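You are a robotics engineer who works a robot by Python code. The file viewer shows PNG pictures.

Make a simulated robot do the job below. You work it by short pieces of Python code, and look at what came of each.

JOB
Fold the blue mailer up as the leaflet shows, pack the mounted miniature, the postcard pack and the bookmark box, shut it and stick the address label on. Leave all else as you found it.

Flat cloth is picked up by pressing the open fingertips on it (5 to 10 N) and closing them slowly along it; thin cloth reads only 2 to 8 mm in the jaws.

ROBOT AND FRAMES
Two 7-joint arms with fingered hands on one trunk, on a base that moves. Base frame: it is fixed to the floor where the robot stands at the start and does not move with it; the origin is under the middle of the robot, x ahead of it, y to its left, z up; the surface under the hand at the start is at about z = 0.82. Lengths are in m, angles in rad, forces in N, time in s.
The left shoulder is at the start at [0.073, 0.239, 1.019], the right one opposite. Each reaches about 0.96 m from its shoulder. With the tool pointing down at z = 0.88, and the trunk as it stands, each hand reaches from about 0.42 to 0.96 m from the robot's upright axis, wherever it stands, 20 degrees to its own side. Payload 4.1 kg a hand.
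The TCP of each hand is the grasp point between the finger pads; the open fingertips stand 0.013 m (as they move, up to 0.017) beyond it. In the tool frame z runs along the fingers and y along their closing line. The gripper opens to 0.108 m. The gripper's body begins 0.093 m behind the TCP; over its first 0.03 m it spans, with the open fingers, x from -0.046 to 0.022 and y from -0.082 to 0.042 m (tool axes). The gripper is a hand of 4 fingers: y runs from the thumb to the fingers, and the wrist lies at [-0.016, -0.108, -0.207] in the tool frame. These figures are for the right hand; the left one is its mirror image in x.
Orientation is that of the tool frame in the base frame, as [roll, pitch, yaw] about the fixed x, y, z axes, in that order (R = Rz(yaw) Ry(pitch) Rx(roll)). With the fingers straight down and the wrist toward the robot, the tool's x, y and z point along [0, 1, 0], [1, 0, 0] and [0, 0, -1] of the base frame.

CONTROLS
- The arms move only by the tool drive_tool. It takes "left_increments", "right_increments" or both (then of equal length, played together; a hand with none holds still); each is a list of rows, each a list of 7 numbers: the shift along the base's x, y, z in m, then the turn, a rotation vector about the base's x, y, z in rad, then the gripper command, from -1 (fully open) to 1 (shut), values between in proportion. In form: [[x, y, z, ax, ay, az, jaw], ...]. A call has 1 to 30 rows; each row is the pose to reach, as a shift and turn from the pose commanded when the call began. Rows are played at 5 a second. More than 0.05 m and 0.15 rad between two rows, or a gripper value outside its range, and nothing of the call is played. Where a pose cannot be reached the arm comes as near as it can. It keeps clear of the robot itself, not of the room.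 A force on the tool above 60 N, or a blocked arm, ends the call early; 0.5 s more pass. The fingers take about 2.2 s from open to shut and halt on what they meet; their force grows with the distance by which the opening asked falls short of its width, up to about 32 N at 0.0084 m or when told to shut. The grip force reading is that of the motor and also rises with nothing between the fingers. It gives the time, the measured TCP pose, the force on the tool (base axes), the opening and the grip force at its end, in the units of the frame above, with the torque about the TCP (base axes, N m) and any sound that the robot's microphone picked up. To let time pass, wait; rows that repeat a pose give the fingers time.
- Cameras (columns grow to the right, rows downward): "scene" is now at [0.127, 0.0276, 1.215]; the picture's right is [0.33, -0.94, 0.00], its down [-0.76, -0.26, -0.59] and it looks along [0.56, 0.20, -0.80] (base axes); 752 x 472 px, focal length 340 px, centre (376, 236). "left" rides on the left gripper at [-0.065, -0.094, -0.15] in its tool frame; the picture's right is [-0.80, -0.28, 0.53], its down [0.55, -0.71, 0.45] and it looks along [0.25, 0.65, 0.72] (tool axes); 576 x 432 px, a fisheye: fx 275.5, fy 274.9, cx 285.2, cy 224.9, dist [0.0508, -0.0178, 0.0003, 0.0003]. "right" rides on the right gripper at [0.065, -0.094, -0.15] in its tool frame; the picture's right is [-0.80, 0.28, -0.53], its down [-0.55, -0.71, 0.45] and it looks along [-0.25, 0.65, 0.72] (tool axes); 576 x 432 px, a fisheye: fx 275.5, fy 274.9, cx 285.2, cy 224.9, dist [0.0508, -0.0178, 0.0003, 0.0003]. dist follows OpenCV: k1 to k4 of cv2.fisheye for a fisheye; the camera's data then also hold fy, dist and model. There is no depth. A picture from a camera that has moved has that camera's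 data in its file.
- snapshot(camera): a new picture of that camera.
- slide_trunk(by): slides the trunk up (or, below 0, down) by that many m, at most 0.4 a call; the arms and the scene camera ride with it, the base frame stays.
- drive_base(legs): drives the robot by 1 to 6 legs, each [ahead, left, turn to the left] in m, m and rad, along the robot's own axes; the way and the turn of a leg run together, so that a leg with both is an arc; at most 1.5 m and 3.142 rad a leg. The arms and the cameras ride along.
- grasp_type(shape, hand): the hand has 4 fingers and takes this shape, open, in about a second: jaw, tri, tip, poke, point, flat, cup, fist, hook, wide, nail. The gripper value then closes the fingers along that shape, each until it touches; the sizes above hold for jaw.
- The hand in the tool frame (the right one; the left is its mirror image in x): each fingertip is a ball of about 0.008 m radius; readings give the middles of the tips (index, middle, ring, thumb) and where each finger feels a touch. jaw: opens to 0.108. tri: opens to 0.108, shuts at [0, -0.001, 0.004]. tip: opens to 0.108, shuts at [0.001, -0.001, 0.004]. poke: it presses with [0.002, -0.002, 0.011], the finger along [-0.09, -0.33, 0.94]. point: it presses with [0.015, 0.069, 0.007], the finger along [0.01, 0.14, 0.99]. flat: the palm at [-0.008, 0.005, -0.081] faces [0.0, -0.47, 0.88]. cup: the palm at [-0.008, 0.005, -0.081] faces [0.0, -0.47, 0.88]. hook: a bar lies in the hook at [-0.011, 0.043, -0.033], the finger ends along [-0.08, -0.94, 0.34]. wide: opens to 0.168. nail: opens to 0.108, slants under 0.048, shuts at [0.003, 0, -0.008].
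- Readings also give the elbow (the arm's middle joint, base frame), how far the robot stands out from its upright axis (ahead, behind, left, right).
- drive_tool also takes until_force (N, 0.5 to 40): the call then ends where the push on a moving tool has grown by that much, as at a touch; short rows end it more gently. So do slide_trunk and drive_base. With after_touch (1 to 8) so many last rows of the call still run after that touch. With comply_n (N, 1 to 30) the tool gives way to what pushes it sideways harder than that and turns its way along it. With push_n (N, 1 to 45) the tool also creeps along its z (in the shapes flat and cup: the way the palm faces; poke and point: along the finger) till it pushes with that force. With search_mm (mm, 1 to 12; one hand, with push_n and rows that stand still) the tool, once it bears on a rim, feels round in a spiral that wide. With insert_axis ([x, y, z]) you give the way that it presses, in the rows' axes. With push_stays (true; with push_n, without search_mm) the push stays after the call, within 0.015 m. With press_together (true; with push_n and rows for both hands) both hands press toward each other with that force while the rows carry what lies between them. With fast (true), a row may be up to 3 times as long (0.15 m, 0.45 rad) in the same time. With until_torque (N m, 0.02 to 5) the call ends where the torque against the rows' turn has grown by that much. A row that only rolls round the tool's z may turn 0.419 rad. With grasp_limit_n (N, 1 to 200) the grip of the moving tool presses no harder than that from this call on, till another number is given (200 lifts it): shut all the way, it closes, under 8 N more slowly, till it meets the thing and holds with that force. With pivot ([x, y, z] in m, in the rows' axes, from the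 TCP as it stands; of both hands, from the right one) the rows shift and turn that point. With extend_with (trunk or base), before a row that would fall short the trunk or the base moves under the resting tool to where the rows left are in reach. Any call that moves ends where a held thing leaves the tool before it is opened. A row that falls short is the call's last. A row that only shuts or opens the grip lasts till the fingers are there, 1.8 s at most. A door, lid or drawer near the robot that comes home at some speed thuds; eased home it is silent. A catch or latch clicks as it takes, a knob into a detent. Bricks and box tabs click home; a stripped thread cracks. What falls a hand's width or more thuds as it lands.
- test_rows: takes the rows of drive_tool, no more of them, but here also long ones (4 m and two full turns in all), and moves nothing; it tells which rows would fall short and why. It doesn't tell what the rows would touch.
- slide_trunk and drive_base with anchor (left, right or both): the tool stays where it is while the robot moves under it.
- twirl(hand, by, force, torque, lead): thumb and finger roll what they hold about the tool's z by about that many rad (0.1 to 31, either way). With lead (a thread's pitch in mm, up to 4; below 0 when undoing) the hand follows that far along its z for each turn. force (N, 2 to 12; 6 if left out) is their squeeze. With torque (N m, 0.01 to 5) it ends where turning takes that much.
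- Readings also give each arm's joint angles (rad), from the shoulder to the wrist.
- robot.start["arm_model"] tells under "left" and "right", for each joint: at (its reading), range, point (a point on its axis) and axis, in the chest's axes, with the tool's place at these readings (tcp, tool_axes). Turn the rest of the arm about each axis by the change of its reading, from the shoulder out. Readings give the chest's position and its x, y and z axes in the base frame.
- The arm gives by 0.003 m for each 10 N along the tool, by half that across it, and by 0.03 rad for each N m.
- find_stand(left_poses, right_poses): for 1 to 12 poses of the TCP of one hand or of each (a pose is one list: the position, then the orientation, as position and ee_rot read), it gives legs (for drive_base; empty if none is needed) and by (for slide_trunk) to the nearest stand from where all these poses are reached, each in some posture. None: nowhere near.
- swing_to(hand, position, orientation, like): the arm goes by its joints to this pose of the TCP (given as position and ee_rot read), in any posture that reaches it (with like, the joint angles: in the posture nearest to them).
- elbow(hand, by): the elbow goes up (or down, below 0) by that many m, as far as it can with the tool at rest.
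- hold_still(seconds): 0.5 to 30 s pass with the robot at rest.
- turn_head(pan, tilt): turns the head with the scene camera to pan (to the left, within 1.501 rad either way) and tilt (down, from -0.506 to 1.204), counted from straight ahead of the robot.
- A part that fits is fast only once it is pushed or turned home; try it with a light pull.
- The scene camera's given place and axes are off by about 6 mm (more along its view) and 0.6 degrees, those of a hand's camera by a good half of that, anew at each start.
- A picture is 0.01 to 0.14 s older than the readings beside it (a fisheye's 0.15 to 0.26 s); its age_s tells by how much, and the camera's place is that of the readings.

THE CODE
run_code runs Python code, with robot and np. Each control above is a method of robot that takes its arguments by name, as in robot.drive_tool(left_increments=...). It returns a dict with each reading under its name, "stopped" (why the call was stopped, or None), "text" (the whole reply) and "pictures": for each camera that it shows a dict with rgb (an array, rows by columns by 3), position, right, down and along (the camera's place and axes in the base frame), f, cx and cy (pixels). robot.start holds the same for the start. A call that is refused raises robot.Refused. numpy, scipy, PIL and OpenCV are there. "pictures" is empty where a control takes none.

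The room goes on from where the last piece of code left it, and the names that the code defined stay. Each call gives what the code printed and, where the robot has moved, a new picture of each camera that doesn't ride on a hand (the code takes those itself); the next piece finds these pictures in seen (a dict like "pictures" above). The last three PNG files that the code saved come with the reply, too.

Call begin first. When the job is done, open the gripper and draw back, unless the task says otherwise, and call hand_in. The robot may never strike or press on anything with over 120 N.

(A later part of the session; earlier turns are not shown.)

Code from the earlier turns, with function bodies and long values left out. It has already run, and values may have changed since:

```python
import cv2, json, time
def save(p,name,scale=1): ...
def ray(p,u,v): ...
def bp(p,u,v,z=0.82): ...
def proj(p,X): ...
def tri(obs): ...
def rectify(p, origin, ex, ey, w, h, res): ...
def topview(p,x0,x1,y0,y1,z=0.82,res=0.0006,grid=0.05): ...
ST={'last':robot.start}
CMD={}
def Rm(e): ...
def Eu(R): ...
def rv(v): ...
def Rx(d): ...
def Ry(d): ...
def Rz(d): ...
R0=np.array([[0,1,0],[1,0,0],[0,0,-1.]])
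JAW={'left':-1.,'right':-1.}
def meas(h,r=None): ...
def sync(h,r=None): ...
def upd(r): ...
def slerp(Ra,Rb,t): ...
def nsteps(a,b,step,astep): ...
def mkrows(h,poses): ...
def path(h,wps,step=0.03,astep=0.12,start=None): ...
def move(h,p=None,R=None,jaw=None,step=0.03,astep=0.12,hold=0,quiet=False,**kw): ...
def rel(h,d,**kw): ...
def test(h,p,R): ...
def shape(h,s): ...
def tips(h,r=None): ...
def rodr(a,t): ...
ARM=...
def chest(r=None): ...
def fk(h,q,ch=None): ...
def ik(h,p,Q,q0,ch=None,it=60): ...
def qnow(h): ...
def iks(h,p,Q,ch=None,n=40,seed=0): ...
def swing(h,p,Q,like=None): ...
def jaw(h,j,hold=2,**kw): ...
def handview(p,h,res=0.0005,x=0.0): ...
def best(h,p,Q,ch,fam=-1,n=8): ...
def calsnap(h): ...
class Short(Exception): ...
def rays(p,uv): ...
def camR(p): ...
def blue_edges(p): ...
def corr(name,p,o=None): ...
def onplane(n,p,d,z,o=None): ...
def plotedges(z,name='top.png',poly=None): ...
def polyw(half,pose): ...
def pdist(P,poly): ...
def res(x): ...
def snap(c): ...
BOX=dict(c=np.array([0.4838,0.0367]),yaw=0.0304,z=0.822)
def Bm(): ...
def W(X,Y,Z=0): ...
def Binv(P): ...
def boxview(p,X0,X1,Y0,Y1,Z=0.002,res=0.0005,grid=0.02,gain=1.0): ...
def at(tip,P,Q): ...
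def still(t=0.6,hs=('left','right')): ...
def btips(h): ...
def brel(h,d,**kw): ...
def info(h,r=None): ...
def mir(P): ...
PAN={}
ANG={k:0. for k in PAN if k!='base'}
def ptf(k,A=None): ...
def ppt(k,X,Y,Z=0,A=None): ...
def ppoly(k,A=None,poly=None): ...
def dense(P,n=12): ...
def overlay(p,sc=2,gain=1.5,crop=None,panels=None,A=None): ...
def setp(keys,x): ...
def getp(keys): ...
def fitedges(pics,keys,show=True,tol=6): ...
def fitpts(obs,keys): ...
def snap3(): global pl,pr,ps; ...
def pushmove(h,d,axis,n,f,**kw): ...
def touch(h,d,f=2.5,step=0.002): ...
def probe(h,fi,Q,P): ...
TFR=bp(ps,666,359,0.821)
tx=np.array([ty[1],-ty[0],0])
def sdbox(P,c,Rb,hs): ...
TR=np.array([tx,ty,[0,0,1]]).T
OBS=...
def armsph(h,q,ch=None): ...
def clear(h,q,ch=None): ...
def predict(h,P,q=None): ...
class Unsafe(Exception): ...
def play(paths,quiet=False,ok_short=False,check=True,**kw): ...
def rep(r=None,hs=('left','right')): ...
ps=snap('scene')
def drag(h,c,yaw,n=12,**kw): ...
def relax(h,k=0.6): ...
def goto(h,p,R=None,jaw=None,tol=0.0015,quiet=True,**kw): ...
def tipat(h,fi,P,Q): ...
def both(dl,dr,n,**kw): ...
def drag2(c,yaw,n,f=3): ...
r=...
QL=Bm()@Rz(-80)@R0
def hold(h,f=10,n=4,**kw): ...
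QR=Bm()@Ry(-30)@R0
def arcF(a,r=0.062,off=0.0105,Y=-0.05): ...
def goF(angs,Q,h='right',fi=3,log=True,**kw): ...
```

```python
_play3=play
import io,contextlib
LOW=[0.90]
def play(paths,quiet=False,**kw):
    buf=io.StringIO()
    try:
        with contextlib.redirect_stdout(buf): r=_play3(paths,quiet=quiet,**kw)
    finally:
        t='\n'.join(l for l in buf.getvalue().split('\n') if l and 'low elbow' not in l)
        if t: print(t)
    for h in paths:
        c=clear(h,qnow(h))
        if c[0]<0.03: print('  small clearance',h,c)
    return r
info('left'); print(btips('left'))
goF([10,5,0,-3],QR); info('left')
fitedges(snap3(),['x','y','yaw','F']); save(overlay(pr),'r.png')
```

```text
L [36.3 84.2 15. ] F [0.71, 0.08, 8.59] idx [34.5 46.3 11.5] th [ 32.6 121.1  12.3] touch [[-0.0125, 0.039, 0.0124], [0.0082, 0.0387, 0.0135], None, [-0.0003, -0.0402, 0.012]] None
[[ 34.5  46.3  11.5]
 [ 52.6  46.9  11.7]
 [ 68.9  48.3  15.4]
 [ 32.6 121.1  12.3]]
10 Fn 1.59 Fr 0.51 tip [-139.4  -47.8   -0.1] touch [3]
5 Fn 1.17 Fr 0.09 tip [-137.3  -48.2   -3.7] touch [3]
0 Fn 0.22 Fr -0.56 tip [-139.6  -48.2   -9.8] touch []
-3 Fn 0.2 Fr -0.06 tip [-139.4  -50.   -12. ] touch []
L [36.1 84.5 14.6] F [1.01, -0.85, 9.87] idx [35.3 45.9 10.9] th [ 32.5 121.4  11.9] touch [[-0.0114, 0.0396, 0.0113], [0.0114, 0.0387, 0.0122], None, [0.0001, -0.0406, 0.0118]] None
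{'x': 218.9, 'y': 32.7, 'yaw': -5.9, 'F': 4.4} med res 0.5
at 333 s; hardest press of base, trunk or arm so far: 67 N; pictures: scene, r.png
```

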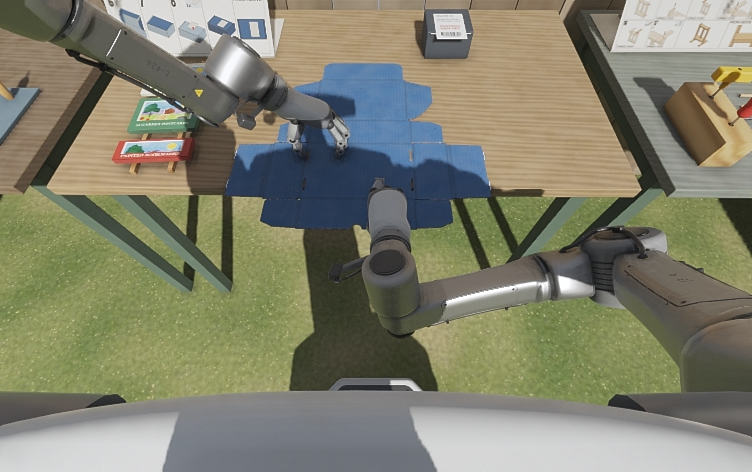

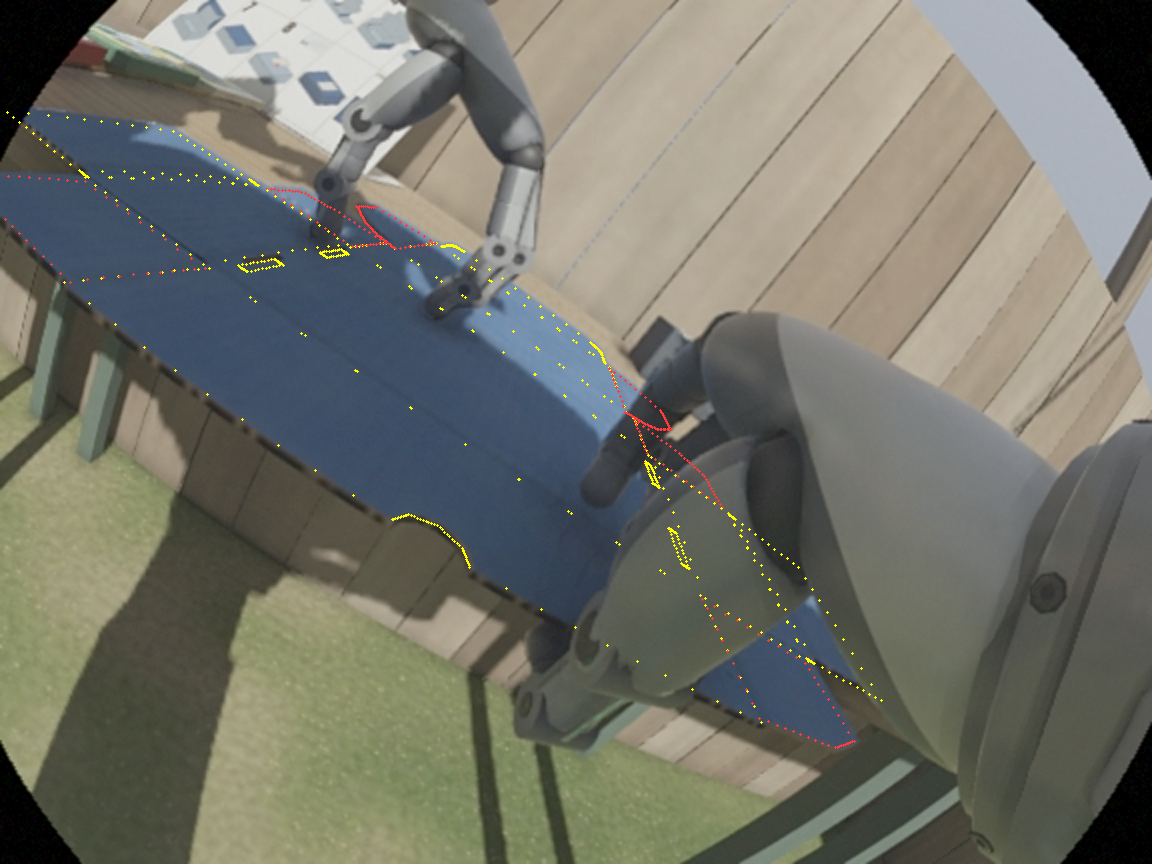

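```python
rel('left',[0,0,0.015],quiet=True)
QL=Bm()@Rz(-90)@R0
goto('left',W(-0.032,0.075,0.025),QL,jaw=-0.2); touch('left',[0,0,-0.02],3); hold('left',18,n=6); info('left')
goF([5,15,25,35,45,55,65,75],QR); info('left')
ANG['F']=70; fitedges(snap3(),['F']); save(overlay(pr),'r.png'); save(overlay(pl),'l.png')
```

```text
L box [34.  85.2 22.6] F [-1.6, 0.0, 0.5] T [0.0, 0.02, 0.01] gap 0.063 gf 0.1 err [0. 0. 0.]
STOPPED stopped in row 1 (left hand): the held thing left the tool; the commanded pose is now the measured one
L [-31.2  75.   14.7] F [-0.01, 0.79, 16.51] idx [-40.1  35.6   9.7] th [-27.  115.4  10.8] touch [[-0.013, 0.0418, 0.0126], [0.0125, 0.0392, 0.0127], None, [0.0016, -0.0453, 0.0131]] None
5 Fn 0.88 Fr -0.06 tip [-140.1  -48.5   -4. ] touch [3]
15 Fn 3.33 Fr -0.25 tip [-139.1  -47.9    5.6] touch [3]
25 Fn 5.0 Fr -0.48 tip [-136.7  -48.5   15.8] touch [3]
35 Fn 5.13 Fr -2.83 tip [-131.5  -48.5   24.9] touch [3]
45 Fn 5.11 Fr -2.81 tip [-128.6  -49.1   37.1] touch [3]
55 Fn 4.3 Fr -2.86 tip [-118.4  -48.8   44.3] touch [3]
65 Fn 4.21 Fr -2.51 tip [-112.7  -48.4   52.3] touch [3]
75 Fn 3.8 Fr -2.45 tip [-103.9  -46.8   56.8] touch [3]
L [-30.9  72.3  15.4] F [0.44, -2.35, 18.26] idx [-39.9  32.1  12. ] th [-27.1 111.7  12. ] touch [[-0.0132, 0.0426, 0.012], [0.0113, 0.0369, 0.0131], None, [0.0053, -0.0431, 0.0118]] None
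{'F': 71.5} med res 1.13
at 349 s; hardest press of base, trunk or arm so far: 67 N; pictures: scene, r.png, l.png
```

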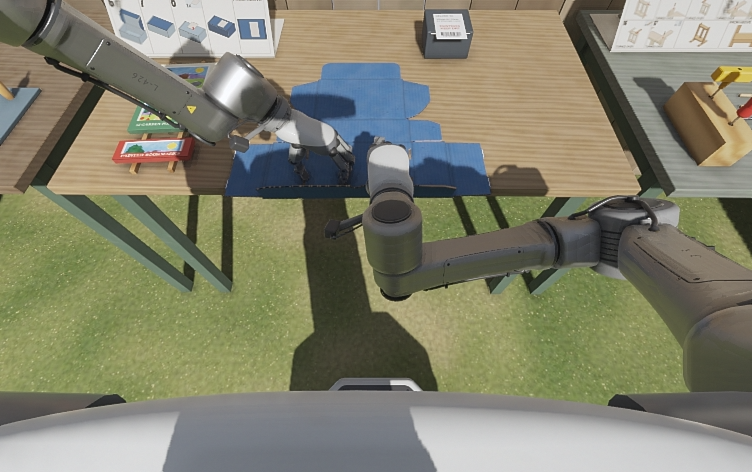

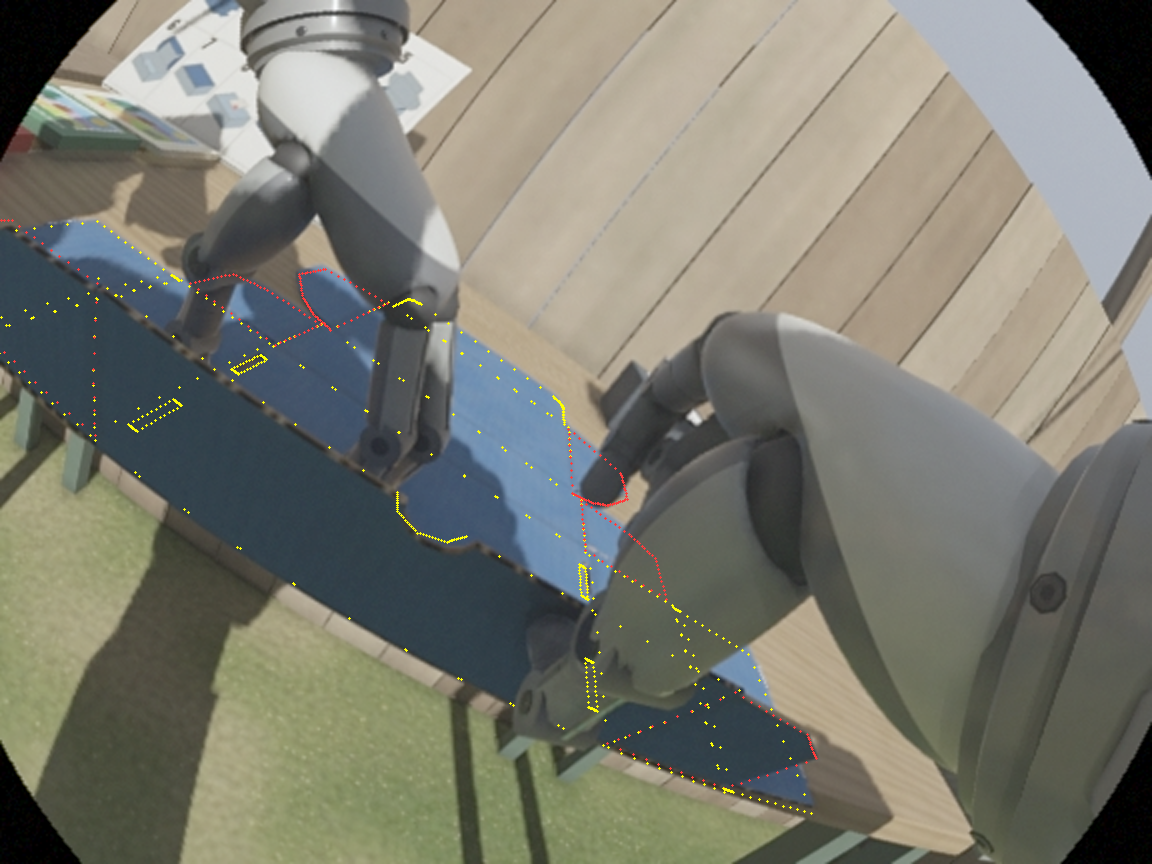

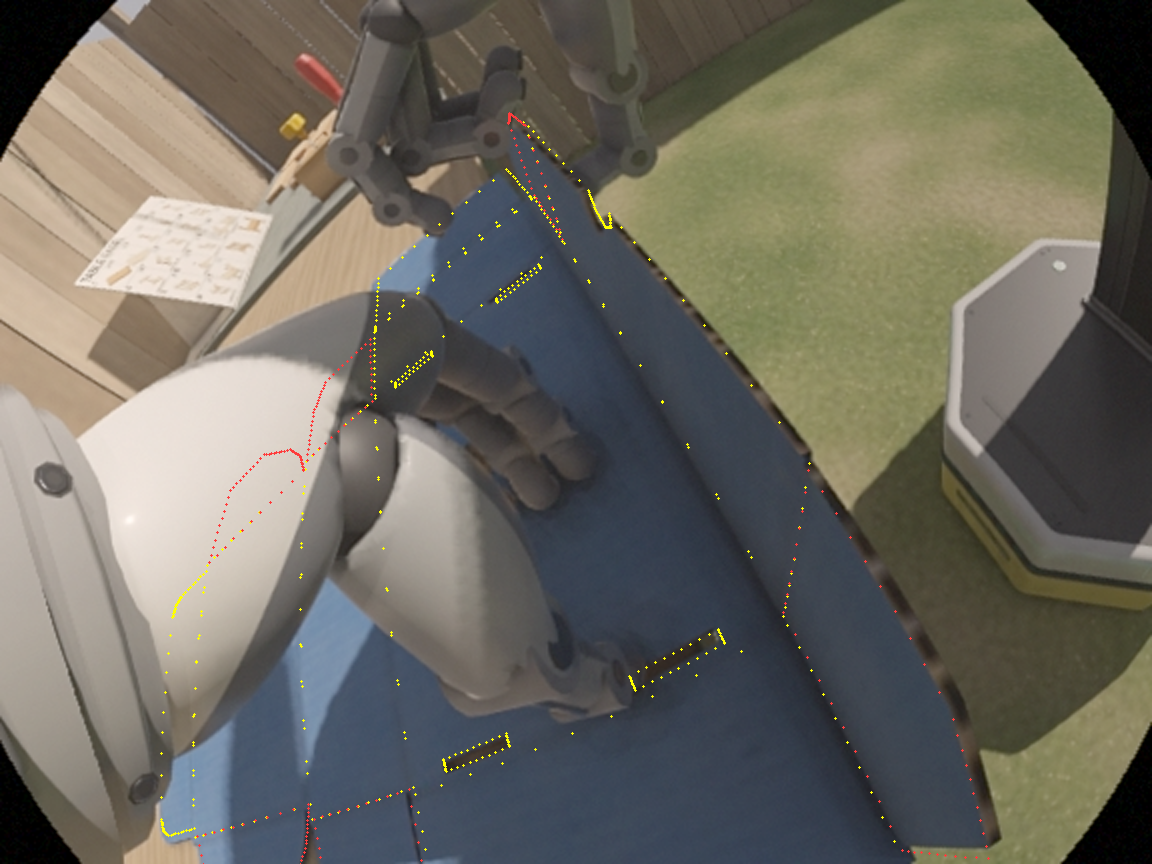

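```python
goF([85,95],QR,r=0.064)
ANG['F']=90; fitedges(snap3(),['x','y','yaw','F'])
goF([85,75,65,55,45,35,25],QR,r=0.064)
ANG['F']=40; fitedges(snap3(),['x','y','yaw','F']); save(overlay(pr),'r.png'); save(overlay(pl),'l.png')
```

```text
85 Fn 3.89 Fr -1.52 tip [-95.  -51.   63.8] touch [3]
95 Fn 3.62 Fr -1.55 tip [-82.4 -47.   66.1] touch [3]
{'x': 218.0, 'y': 32.7, 'yaw': -4.6, 'F': 91.8} med res 0.99
85 Fn 2.25 Fr 0.57 tip [-92.  -49.6  63.7] touch [3]
75 Fn 0.83 Fr 0.49 tip [-103.9  -49.    59.2] touch [3]
65 Fn 0.6 Fr 0.35 tip [-109.5  -49.1   56.3] touch [3]
55 Fn -0.14 Fr -0.06 tip [-125.6  -49.1   47.6] touch []
45 Fn -0.18 Fr 0.04 tip [-130.4  -50.1   37.4] touch []
35 Fn -0.9 Fr 0.6 tip [-133.2  -49.8   27.1] touch [1]
25 Fn -0.85 Fr 0.4 tip [-137.5  -48.7   18.2] touch [1]
{'x': 221.7, 'y': 31.8, 'yaw': -4.7, 'F': 42.6} med res 0.44
at 360 s; hardest press of base, trunk or arm so far: 67 N; pictures: scene, r.png, l.png
```

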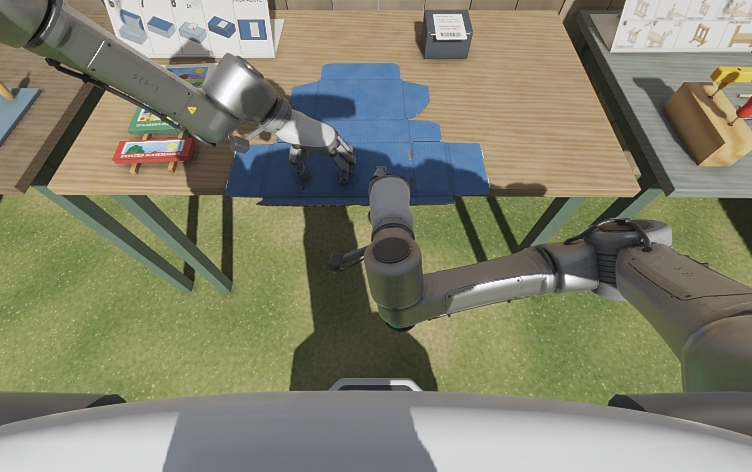

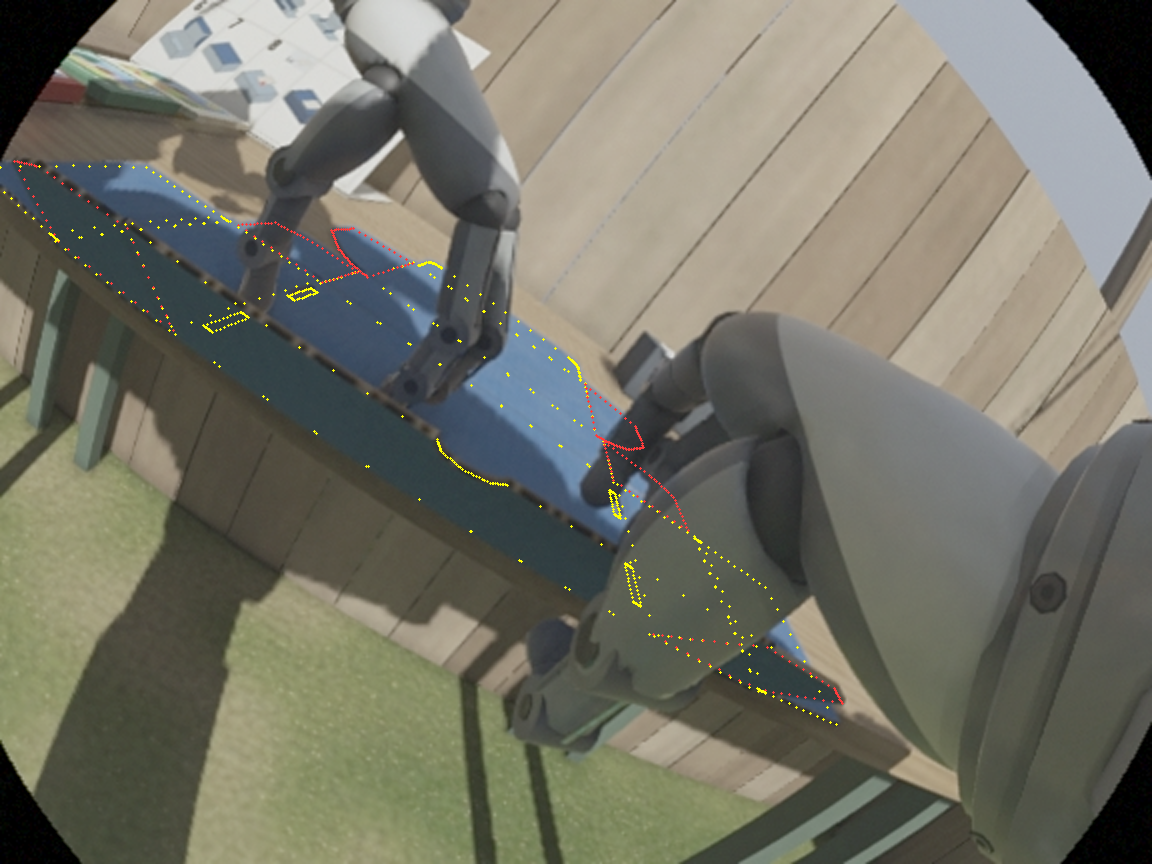

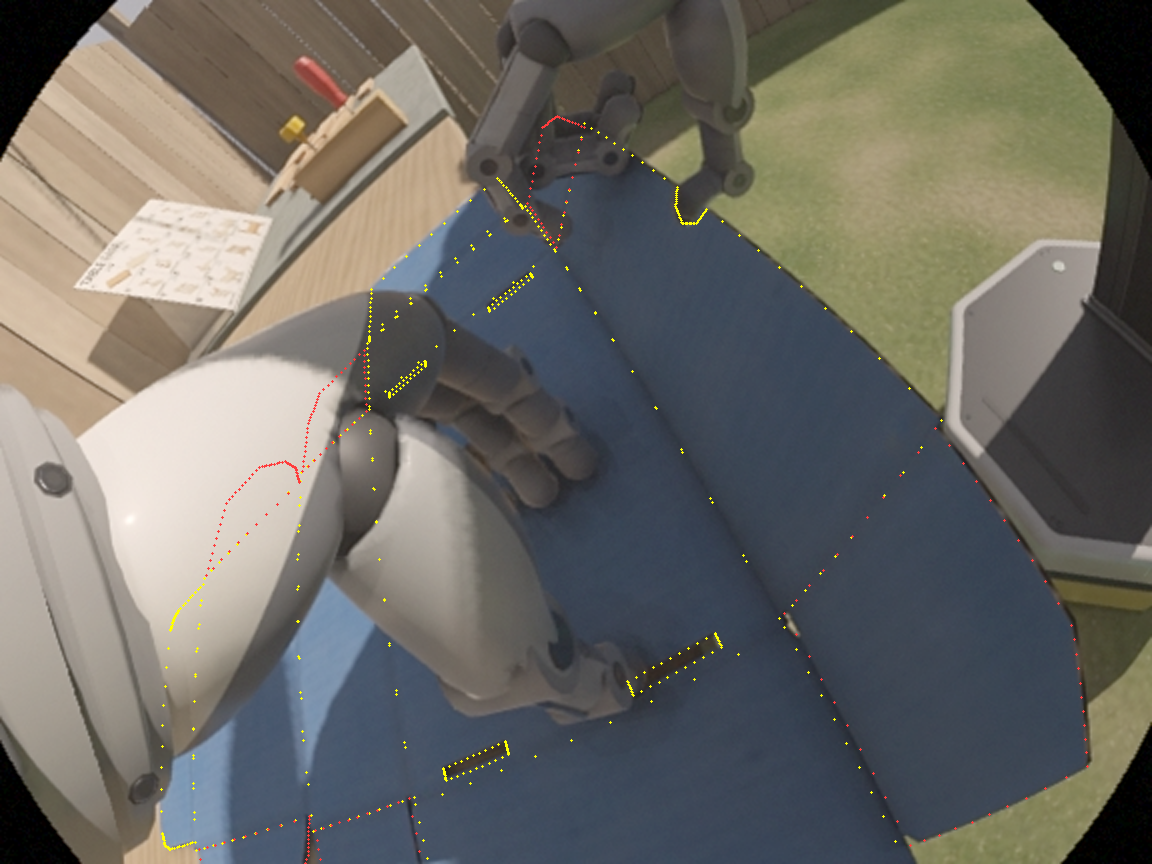

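```python
def unhold(h,d=0.015):
    p=meas(h)[0]+[0,0,d]
    for _ in range(3):
        r=move(h,p,quiet=True)
        if not r['stopped']: break
    sync(h)
goF([45],QR,r=0.064,log=False)
unhold('left'); QL=Bm()@Rz(-90)@R0
goto('left',W(0.022,0.075,0.025),QL,jaw=-0.2); touch('left',[0,0,-0.02],3); hold('left',18,n=6); info('left')
goF([60,75,90,100,110,120,130,138],QR,r=0.064)
ANG['F']=133; fitedges(snap3(),['x','y','yaw','F']); save(overlay(pl),'l0.png')
goF([120,105,95,85,75,70],QR,r=0.066)
ANG['F']=90; fitedges(snap3(),['x','y','yaw','F']); save(overlay(pr),'r.png'); save(overlay(pl),'l.png')
```

```text
L [21.6 75.4 14.4] F [-1.39, 1.22, 15.56] idx [14.  35.5 10.8] th [ 25.5 115.7  10.8] touch [[-0.0128, 0.0413, 0.0117], [0.01, 0.0384, 0.0138], None, [0.0017, -0.0458, 0.0117]] None
60 Fn 0.45 Fr -0.19 tip [-119.2  -48.7   50.5] touch [3]
75 Fn 1.34 Fr -1.0 tip [-103.5  -48.5   58. ] touch [3]
90 Fn 2.51 Fr -1.64 tip [-86.6 -49.5  69.4] touch [3]
100 Fn 2.91 Fr -0.06 tip [-76.6 -48.3  67.3] touch [3]
110 Fn 3.48 Fr -1.06 tip [-66.8 -49.5  65.7] touch [3]
120 Fn 3.41 Fr -1.99 tip [-55.9 -48.9  63.8] touch [3]
130 Fn 3.95 Fr -1.33 tip [-44.5 -48.   59.8] touch [3]
138 Fn 4.52 Fr -0.74 tip [-37.9 -48.4  53.7] touch [3]
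{'x': 220.4, 'y': 31.9, 'yaw': -3.6, 'F': 133.6} med res 1.18
120 Fn 1.63 Fr 0.47 tip [-55.7 -49.6  62.7] touch [3]
105 Fn 1.04 Fr -0.23 tip [-70.1 -48.2  67.1] touch [3]
95 Fn -0.09 Fr -0.14 tip [-83.6 -49.3  68.6] touch []
85 Fn -0.35 Fr 0.03 tip [-93.6 -49.8  65.5] touch []
75 Fn -0.24 Fr -0.0 tip [-104.4  -49.4   63.4] touch []
70 Fn 0.09 Fr 0.07 tip [-108.3  -47.8   61. ] touch []
{'x': 223.6, 'y': 30.7, 'yaw': -3.4, 'F': 94.4} med res 0.54
at 386 s; hardest press of base, trunk or arm so far: 67 N; pictures: scene, l0.png, r.png, l.png
```

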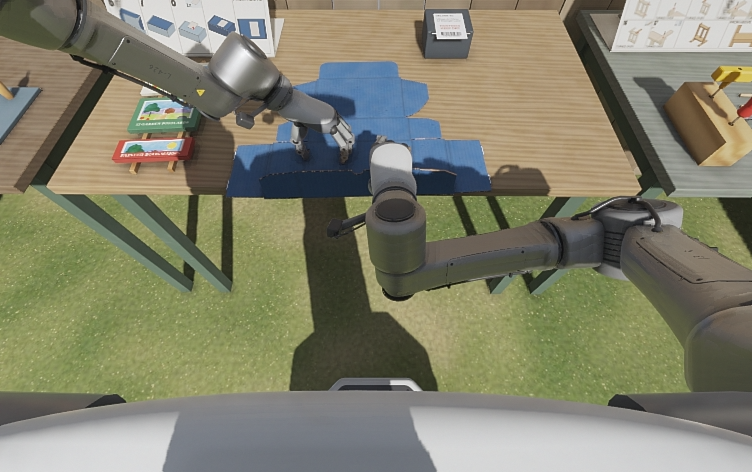

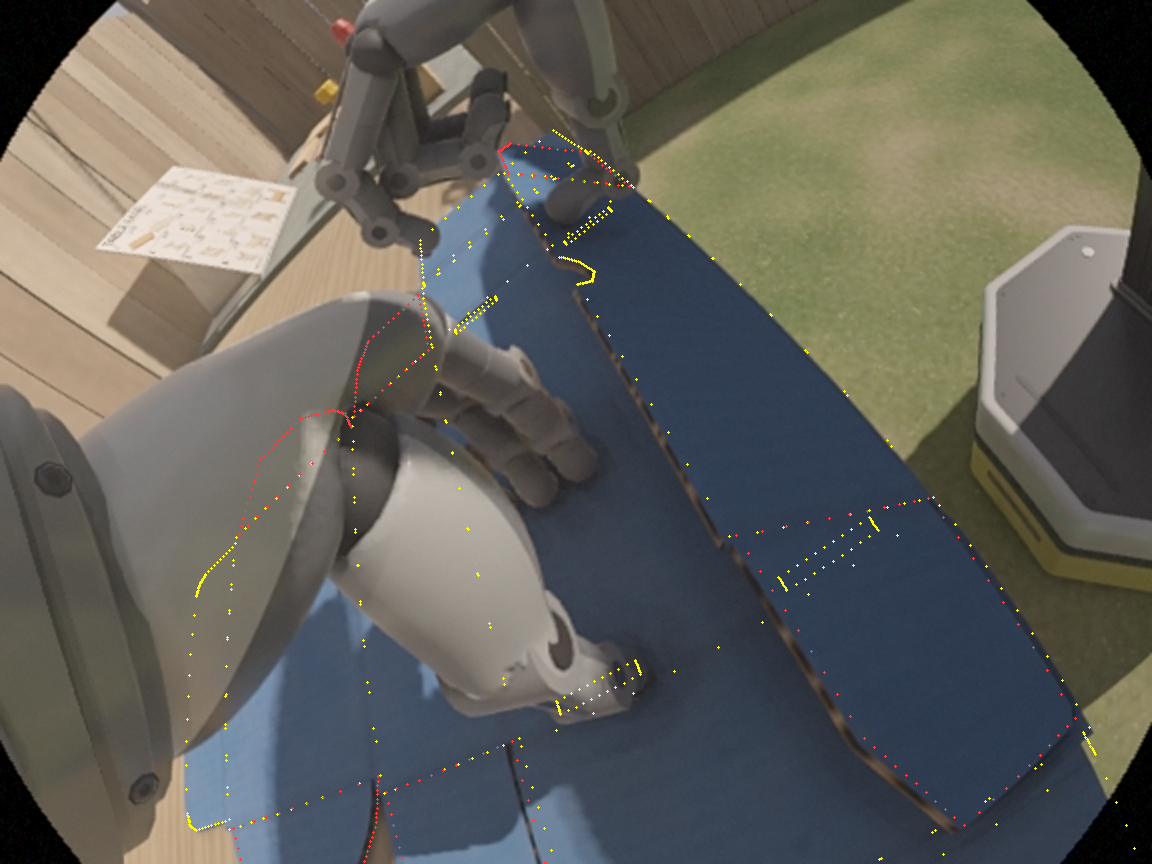

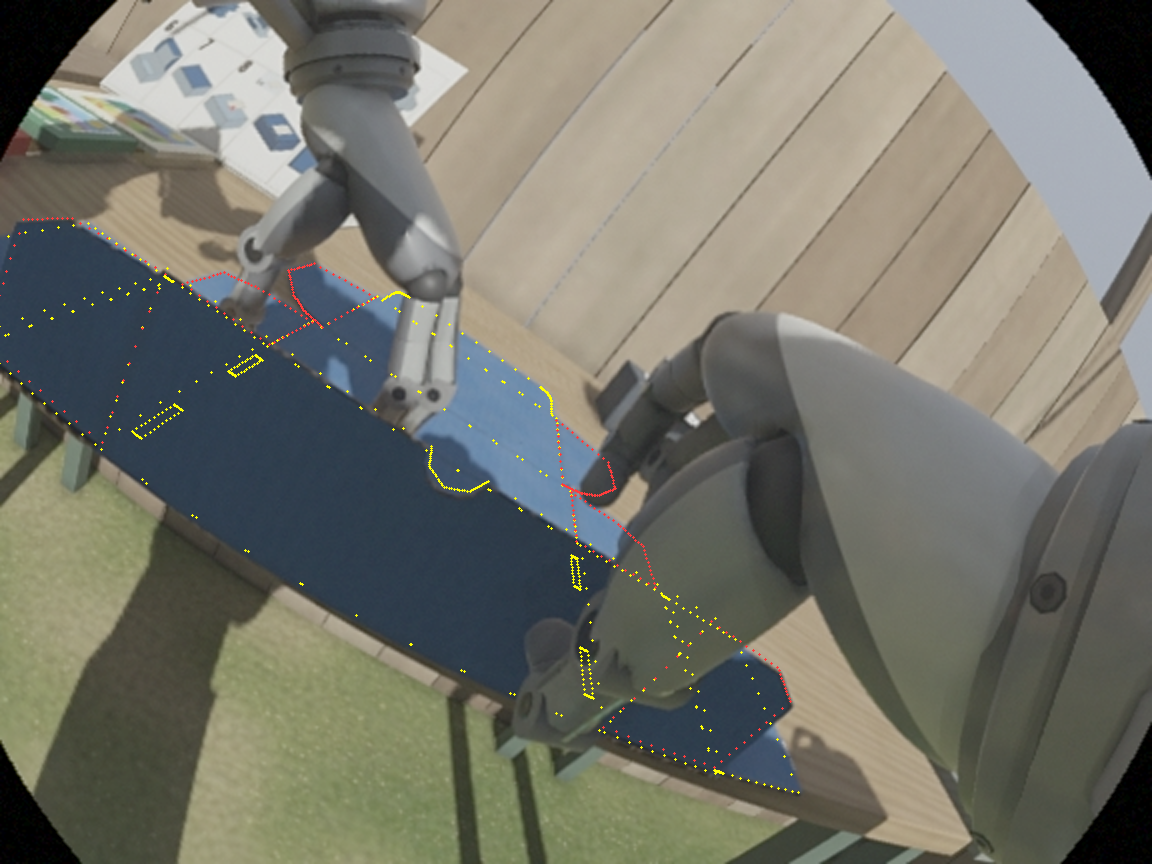

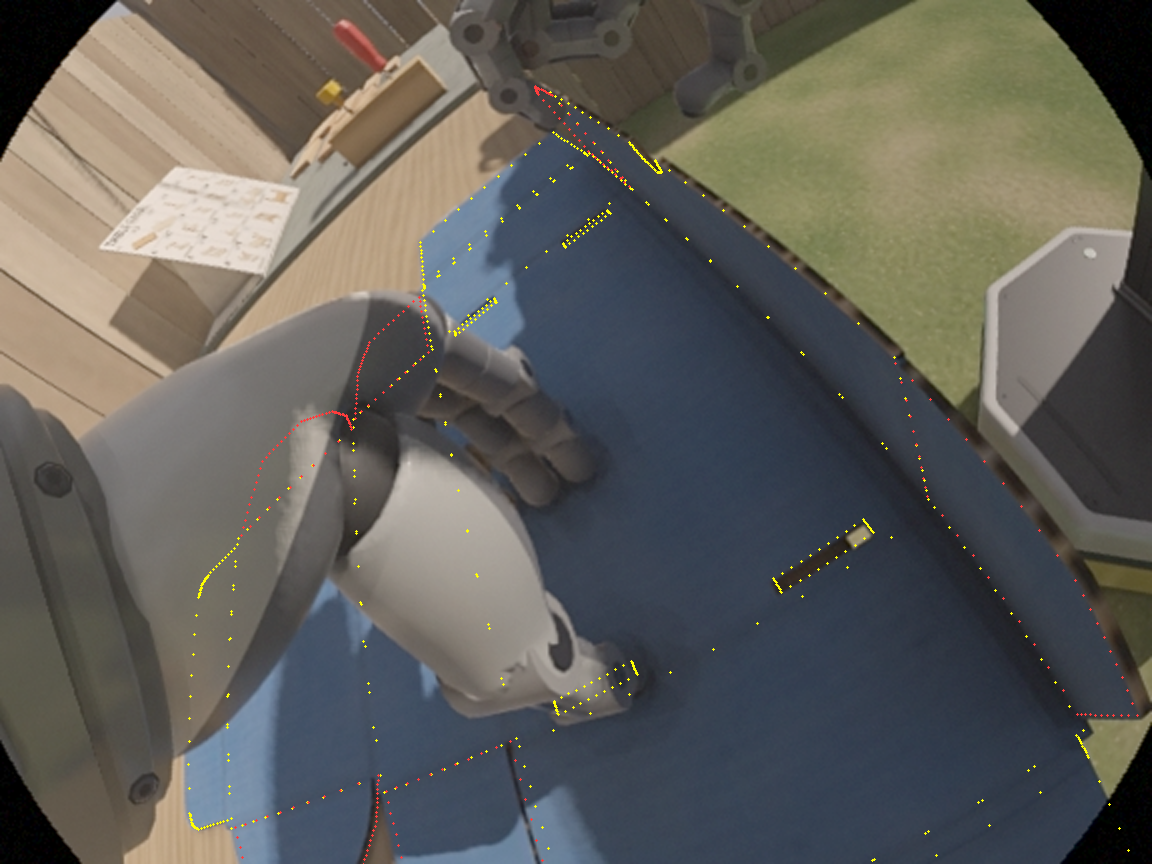

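```python
HJ={ # right hand, mm, (x,y,z): index PIP,DIP ; middle PIP,DIP ; ring PIP,DIP ; thumb MCP,IP
'jaw':[(10,44,-36),(9,54,-12),(-11,67,-46),(-10,68,-15),(-33,62,-50),(-30,66,-19),(-4,-55,-54),(-6,-62,-20)],
'jawshut':[(10,25,-35),(9,15,-12),(-11,45,-38),(-10,24,-11),(-33,42,-42),(-30,23,-15),(3,-30,-52),(2,-20,-19)],
'nail':[(6,54,-41),(2,44,-16),(-10,35,-35),(-9,3,-36),(-30,30,-42),(-28,0,-43),(0,-53,-54),(-1,-57,-19)],
'poke':[(6,11,-37),(4,3,-12),(-10,35,-35),(-9,3,-36),(-30,30,-42),(-28,0,-43),(8,-57,-57),(8,-30,-28)],
'point':[(12,44,-36),(13,54,-11),(-10,30,-35),(-10,0,-38),(-30,28,-42),(-28,-2,-45),(12,-26,-54),(12,4,-26)],
'flat':[(11,68,-52),(12,90,-33),(-11,78,-58),(-11,101,-36),(-35,70,-58),(-36,92,-37),(14,-3,-67),(14,30,-42)]}
MCP=np.array([(9,30,-90),(-12,36,-88),(-35,29,-91)])/1000; CMC=np.array([5,-40,-113])/1000
def handsph(h,p=None,Q=None,sh=None,ft=None):
    r=ST['last']; sh=sh or r[h+'_shape']; m=np.array([1 if h=='right' else -1,1,1])
    if p is None: p,Q=meas(h)
    ft=np.array(r[h+'_fingertips'])*m if ft is None else np.array(ft)
    J=np.array(HJ[sh if sh in HJ else 'nail'])/1000
    if sh=='jaw':
        g=np.clip((ft[0,1]-0.008)/0.053,0,1); J=g*J+(1-g)*np.array(HJ['jawshut'])/1000
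    S=[]
    def seg(a,b,r0,r1,n,name):
        for t in np.linspace(0,1,n): S.append((a+(b-a)*t,r0+(r1-r0)*t,name))
    for i,n in enumerate(['idx','mid','ring']):
        seg(MCP[i],J[2*i],0.010,0.009,5,n+'1'); seg(J[2*i],J[2*i+1],0.009,0.008,3,n+'2'); seg(J[2*i+1],ft[i],0.008,0.008,3,n+'3')
    seg(CMC,J[6],0.016,0.013,5,'th1'); seg(J[6],J[7],0.011,0.009,4,'th2'); seg(J[7],ft[3],0.009,0.009,3,'th3')
    for x in (0.006,-0.014,-0.034): seg(np.array([x,0.025,-0.096]),np.array([x*0.7-0.005,-0.04,-0.133]),0.015,0.02,5,'palm')
    S+=[(np.array([-0.016,-0.055,-0.148]),0.034,'flange'),(np.array([-0.016,-0.075,-0.163]),0.042,'flange'),(np.array([-0.016,-0.108,-0.207]),0.062,'wrist'),(np.array([0.065,-0.094,-0.15]),0.02,'cam'),(np.array([0.035,-0.085,-0.158]),0.012,'cam')]
    P=np.array([s[0] for s in S])*m
    return p+P@Q.T,np.array([s[1] for s in S]),[s[2] for s in S]
def pandist(P,k,A=None):
    R,t=ptf(k,A); L=(Binv(P)-t)@R; poly=np.array(PAN[k][3])/1000
    e=L[:,:2]; d=np.abs(pdist(e,poly)); A_=poly;B_=np.roll(poly,-1,0)
    c=((A_[:,1]>e[:,1:2])!=(B_[:,1]>e[:,1:2]))&(e[:,0:1]<(B_[:,0]-A_[:,0])*(e[:,1:2]-A_[:,1])/(B_[:,1]-A_[:,1]+1e-12)+A_[:,0])
    d=np.where(c.sum(1)%2==1,0,d); return np.hypot(d,L[:,2])-0.0015
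def hclear(h,p=None,Q=None,A=None,sh=None,ft=None,q=None,lim=0.008,skip=()):
    P,rr,nm=handsph(h,p,Q,sh,ft)
    if q is not None:
        P2,r2=armsph(h,q); P=np.vstack([P,P2[[0,1,6,7]]]); rr=np.r_[rr,r2[[0,1,6,7]]-0.008]; nm=nm+['elbow','fore0','fore2','fore1']
    out={}
    for k in PAN:
        if k in skip: continue
        d=pandist(P,k,A)-rr
        if d.min()<lim: out[k]=(round(d.min()*1000),nm[d.argmin()])
    for k,v in OBS.items():
        if k in skip: continue
        d=sdbox(P,*v)-rr
        if d.min()<lim: out[k]=(round(d.min()*1000),nm[d.argmin()])
    return out
def hh(a,b):
    d=np.linalg.norm(a[0][:,None]-b[0][None],axis=2)-a[1][:,None]-b[1][None]; i,j=np.unravel_index(d.argmin(),d.shape); return round(d.min()*1000),a[2][i],b[2][j]
def drawhand(im,p,h,sc=2):
    P,rr,nm=handsph(h)
    for X,r_ in zip(P,rr):
        z=np.linalg.norm(X-p['position']); 
        if (X-p['position'])@p['along']>0.03: u,v=(proj(p,X)[0]+0.5)*sc; cv2.circle(im,(int(u),int(v)),int(sc*p['f']*r_/z),(0,255,0),1)
    return im
OBS['table']=(OBS['table'][0]+tx*0.0,TR,OBS['table'][2])
save(drawhand(overlay(pl,panels=[]),pl,'right'),'l.png'); save(drawhand(overlay(pr,panels=[]),pr,'left'),'r.png')
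FLAT=np.array([[0.012,0.1027,-0.0229],[-0.0109,0.1145,-0.022],[-0.0361,0.1039,-0.0252],[0.0146,0.0547,-0.0301]])
for dx in [0,0.06,0.12]:
    c,C=chest(); ch=(c+C[:,0]*dx,C); o=[]
    for yw in (-60,-75,-90):
        Q=Bm()@Rz(yw)@R0; o.append(round(best('left',at(FLAT[0]*[-1,1,1],W(0.235,0.15,0.012),Q),Q,ch)[0],2))
    print(dx,o,round(best('right',W(-0.075,-0.04,0.055),Bm()@R0,ch)[0],2),round(best('right',W(0.035,0.03,0.012),Bm()@Ry(-20)@R0,ch)[0],2))
```

```text
0 [np.float64(0.56), -1, -1] 0.36 0.63
0.06 [np.float64(1.03), np.float64(0.62), -1] 0.21 0.47
0.12 [np.float64(1.01), np.float64(0.87), np.float64(0.62)] 0.07 0.49
at 386 s; hardest press of base, trunk or arm so far: 67 N; pictures: l.png, r.png
```

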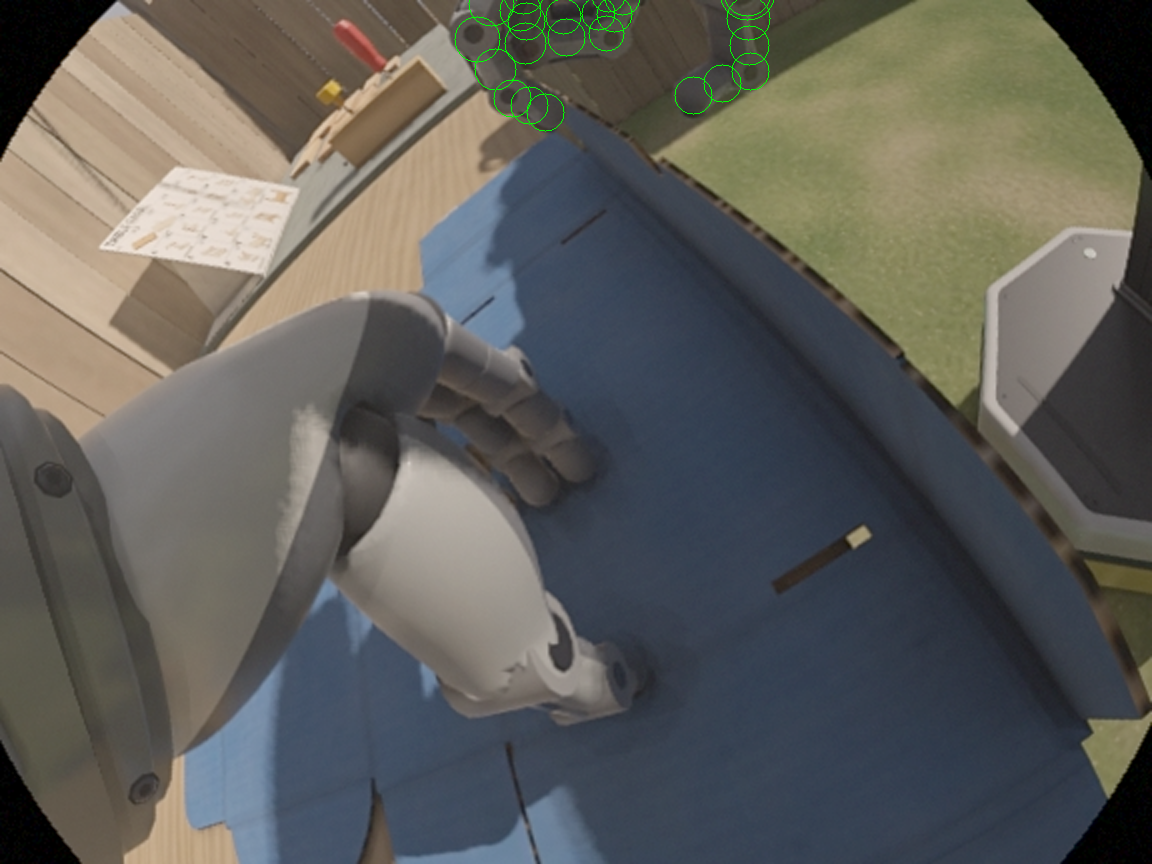

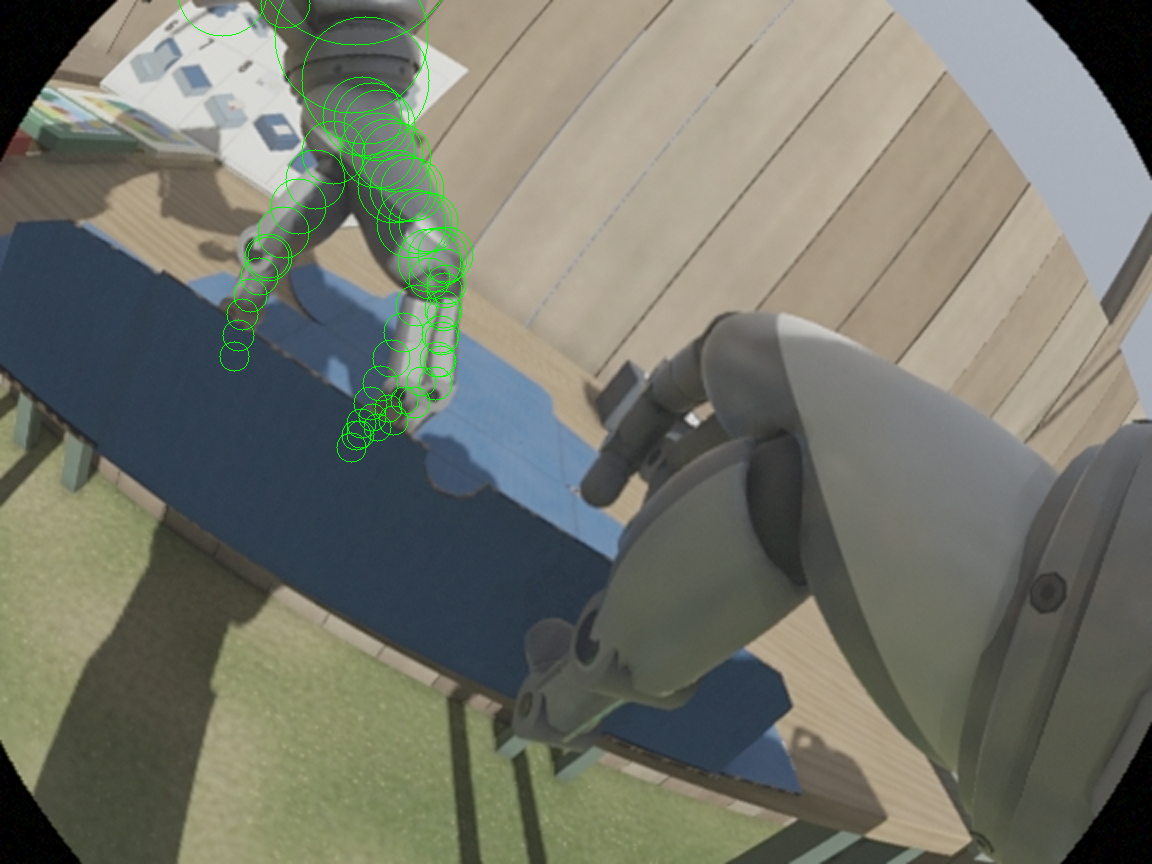

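```python
def cmove(h,p,Q=None,jaw=None,lim=0.004,skip=(),**kw):
    # checked move: refuses if the hand model comes nearer than lim to anything
    P=path(h,[(p,Q,jaw)],0.012,0.08); o='left' if h=='right' else 'right'; oh=handsph(o)
    pr_=predict(h,P); c0=hclear(h,lim=lim,skip=skip)
    for i,(pp,QQ,j) in enumerate(P):
        c={k:v for k,v in hclear(h,pp,QQ,q=pr_[i][0],lim=lim,skip=skip).items() if k not in c0 or v[0]<c0[k][0]-1}
        if c: raise Unsafe(f'{h} step {i}/{len(P)} {c}')
        d=hh(handsph(h,pp,QQ),oh)
        if d[0]<8: raise Unsafe(f'hands step {i} {d}')
    kw.setdefault('quiet',True)
    if kw.pop('exact',False): return goto(h,np.array(p,float),Q,jaw,**kw)
    return move(h,p,Q,jaw,**kw)
cmove('right',CMD['right'][0]+[0,0,0.07])
unhold('left'); cmove('left',W(0.04,0.15,0.12))
cmove('right',W(-0.03,-0.05,0.16),Bm()@R0)
r=upd(robot.drive_base(legs=[[0.08,0,0]])); sync('left');sync('right'); print(r['robot x, y, heading'])
for h in ARM:
    if ST['last'][h+'_elbow'][2]<1.1: r=upd(robot.elbow(hand=h,by=0.12)); sync(h)
    print(qnow(h),ST['last'][h+'_elbow'])
shape('left','flat'); shape('right','jaw'); jaw('right',0.0)
fitedges(snap3(),['x','y','yaw','F'])
QL=Bm()@Rz(-78)@Ry(-3)@R0
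cmove('left',tipat('left',1,W(0.255,0.195,0.08),QL),QL)
cmove('left',tipat('left',1,W(0.255,0.195,0.014),QL),QL,exact=True,lim=0.001); print(btips('left'),hclear('left',lim=0.02))
cmove('right',W(-0.074,0.012,0.11),Bm()@R0)
cmove('right',W(-0.074,0.012,0.052),Bm()@R0,exact=True); print(btips('right'),hclear('right',lim=0.02),qnow('right'))
fitedges(snap3(),['x','y','yaw','F']); save(overlay(pr),'r.png'); save(overlay(pl),'l.png')
```

```text
[-0.3203, 0.047, -0.097]
[ 1.695  0.962 -2.238  1.407 -0.124  0.747  1.382] [0.1253, 0.4406, 1.3172]
[ 1.253  0.686 -1.281  2.166  0.717 -1.637  1.649] [0.0814, -0.3693, 1.1537]
{'x': 224.4, 'y': 30.9, 'yaw': -3.6, 'F': 92.7} med res 0.69
[[228.2 200.5  18.4]
 [254.9 195.1  14.2]
 [275.4 208.3  18.7]
 [217.  250.1  19.6]] {'dL': (15, 'mid3'), 'table': (6, 'mid3')}
[[ -38.7   20.2   46.6]
 [ -39.7    2.3   47.6]
 [ -37.7  -16.5   52.2]
 [-108.8    8.8   48.6]] {} [ 1.199  0.461 -1.618  2.267  0.494 -1.763  2.026]
{'x': 223.6, 'y': 30.8, 'yaw': -3.5, 'F': 92.2} med res 0.68
at 406 s; hardest press of base, trunk or arm so far: 67 N; pictures: scene, r.png, l.png
```

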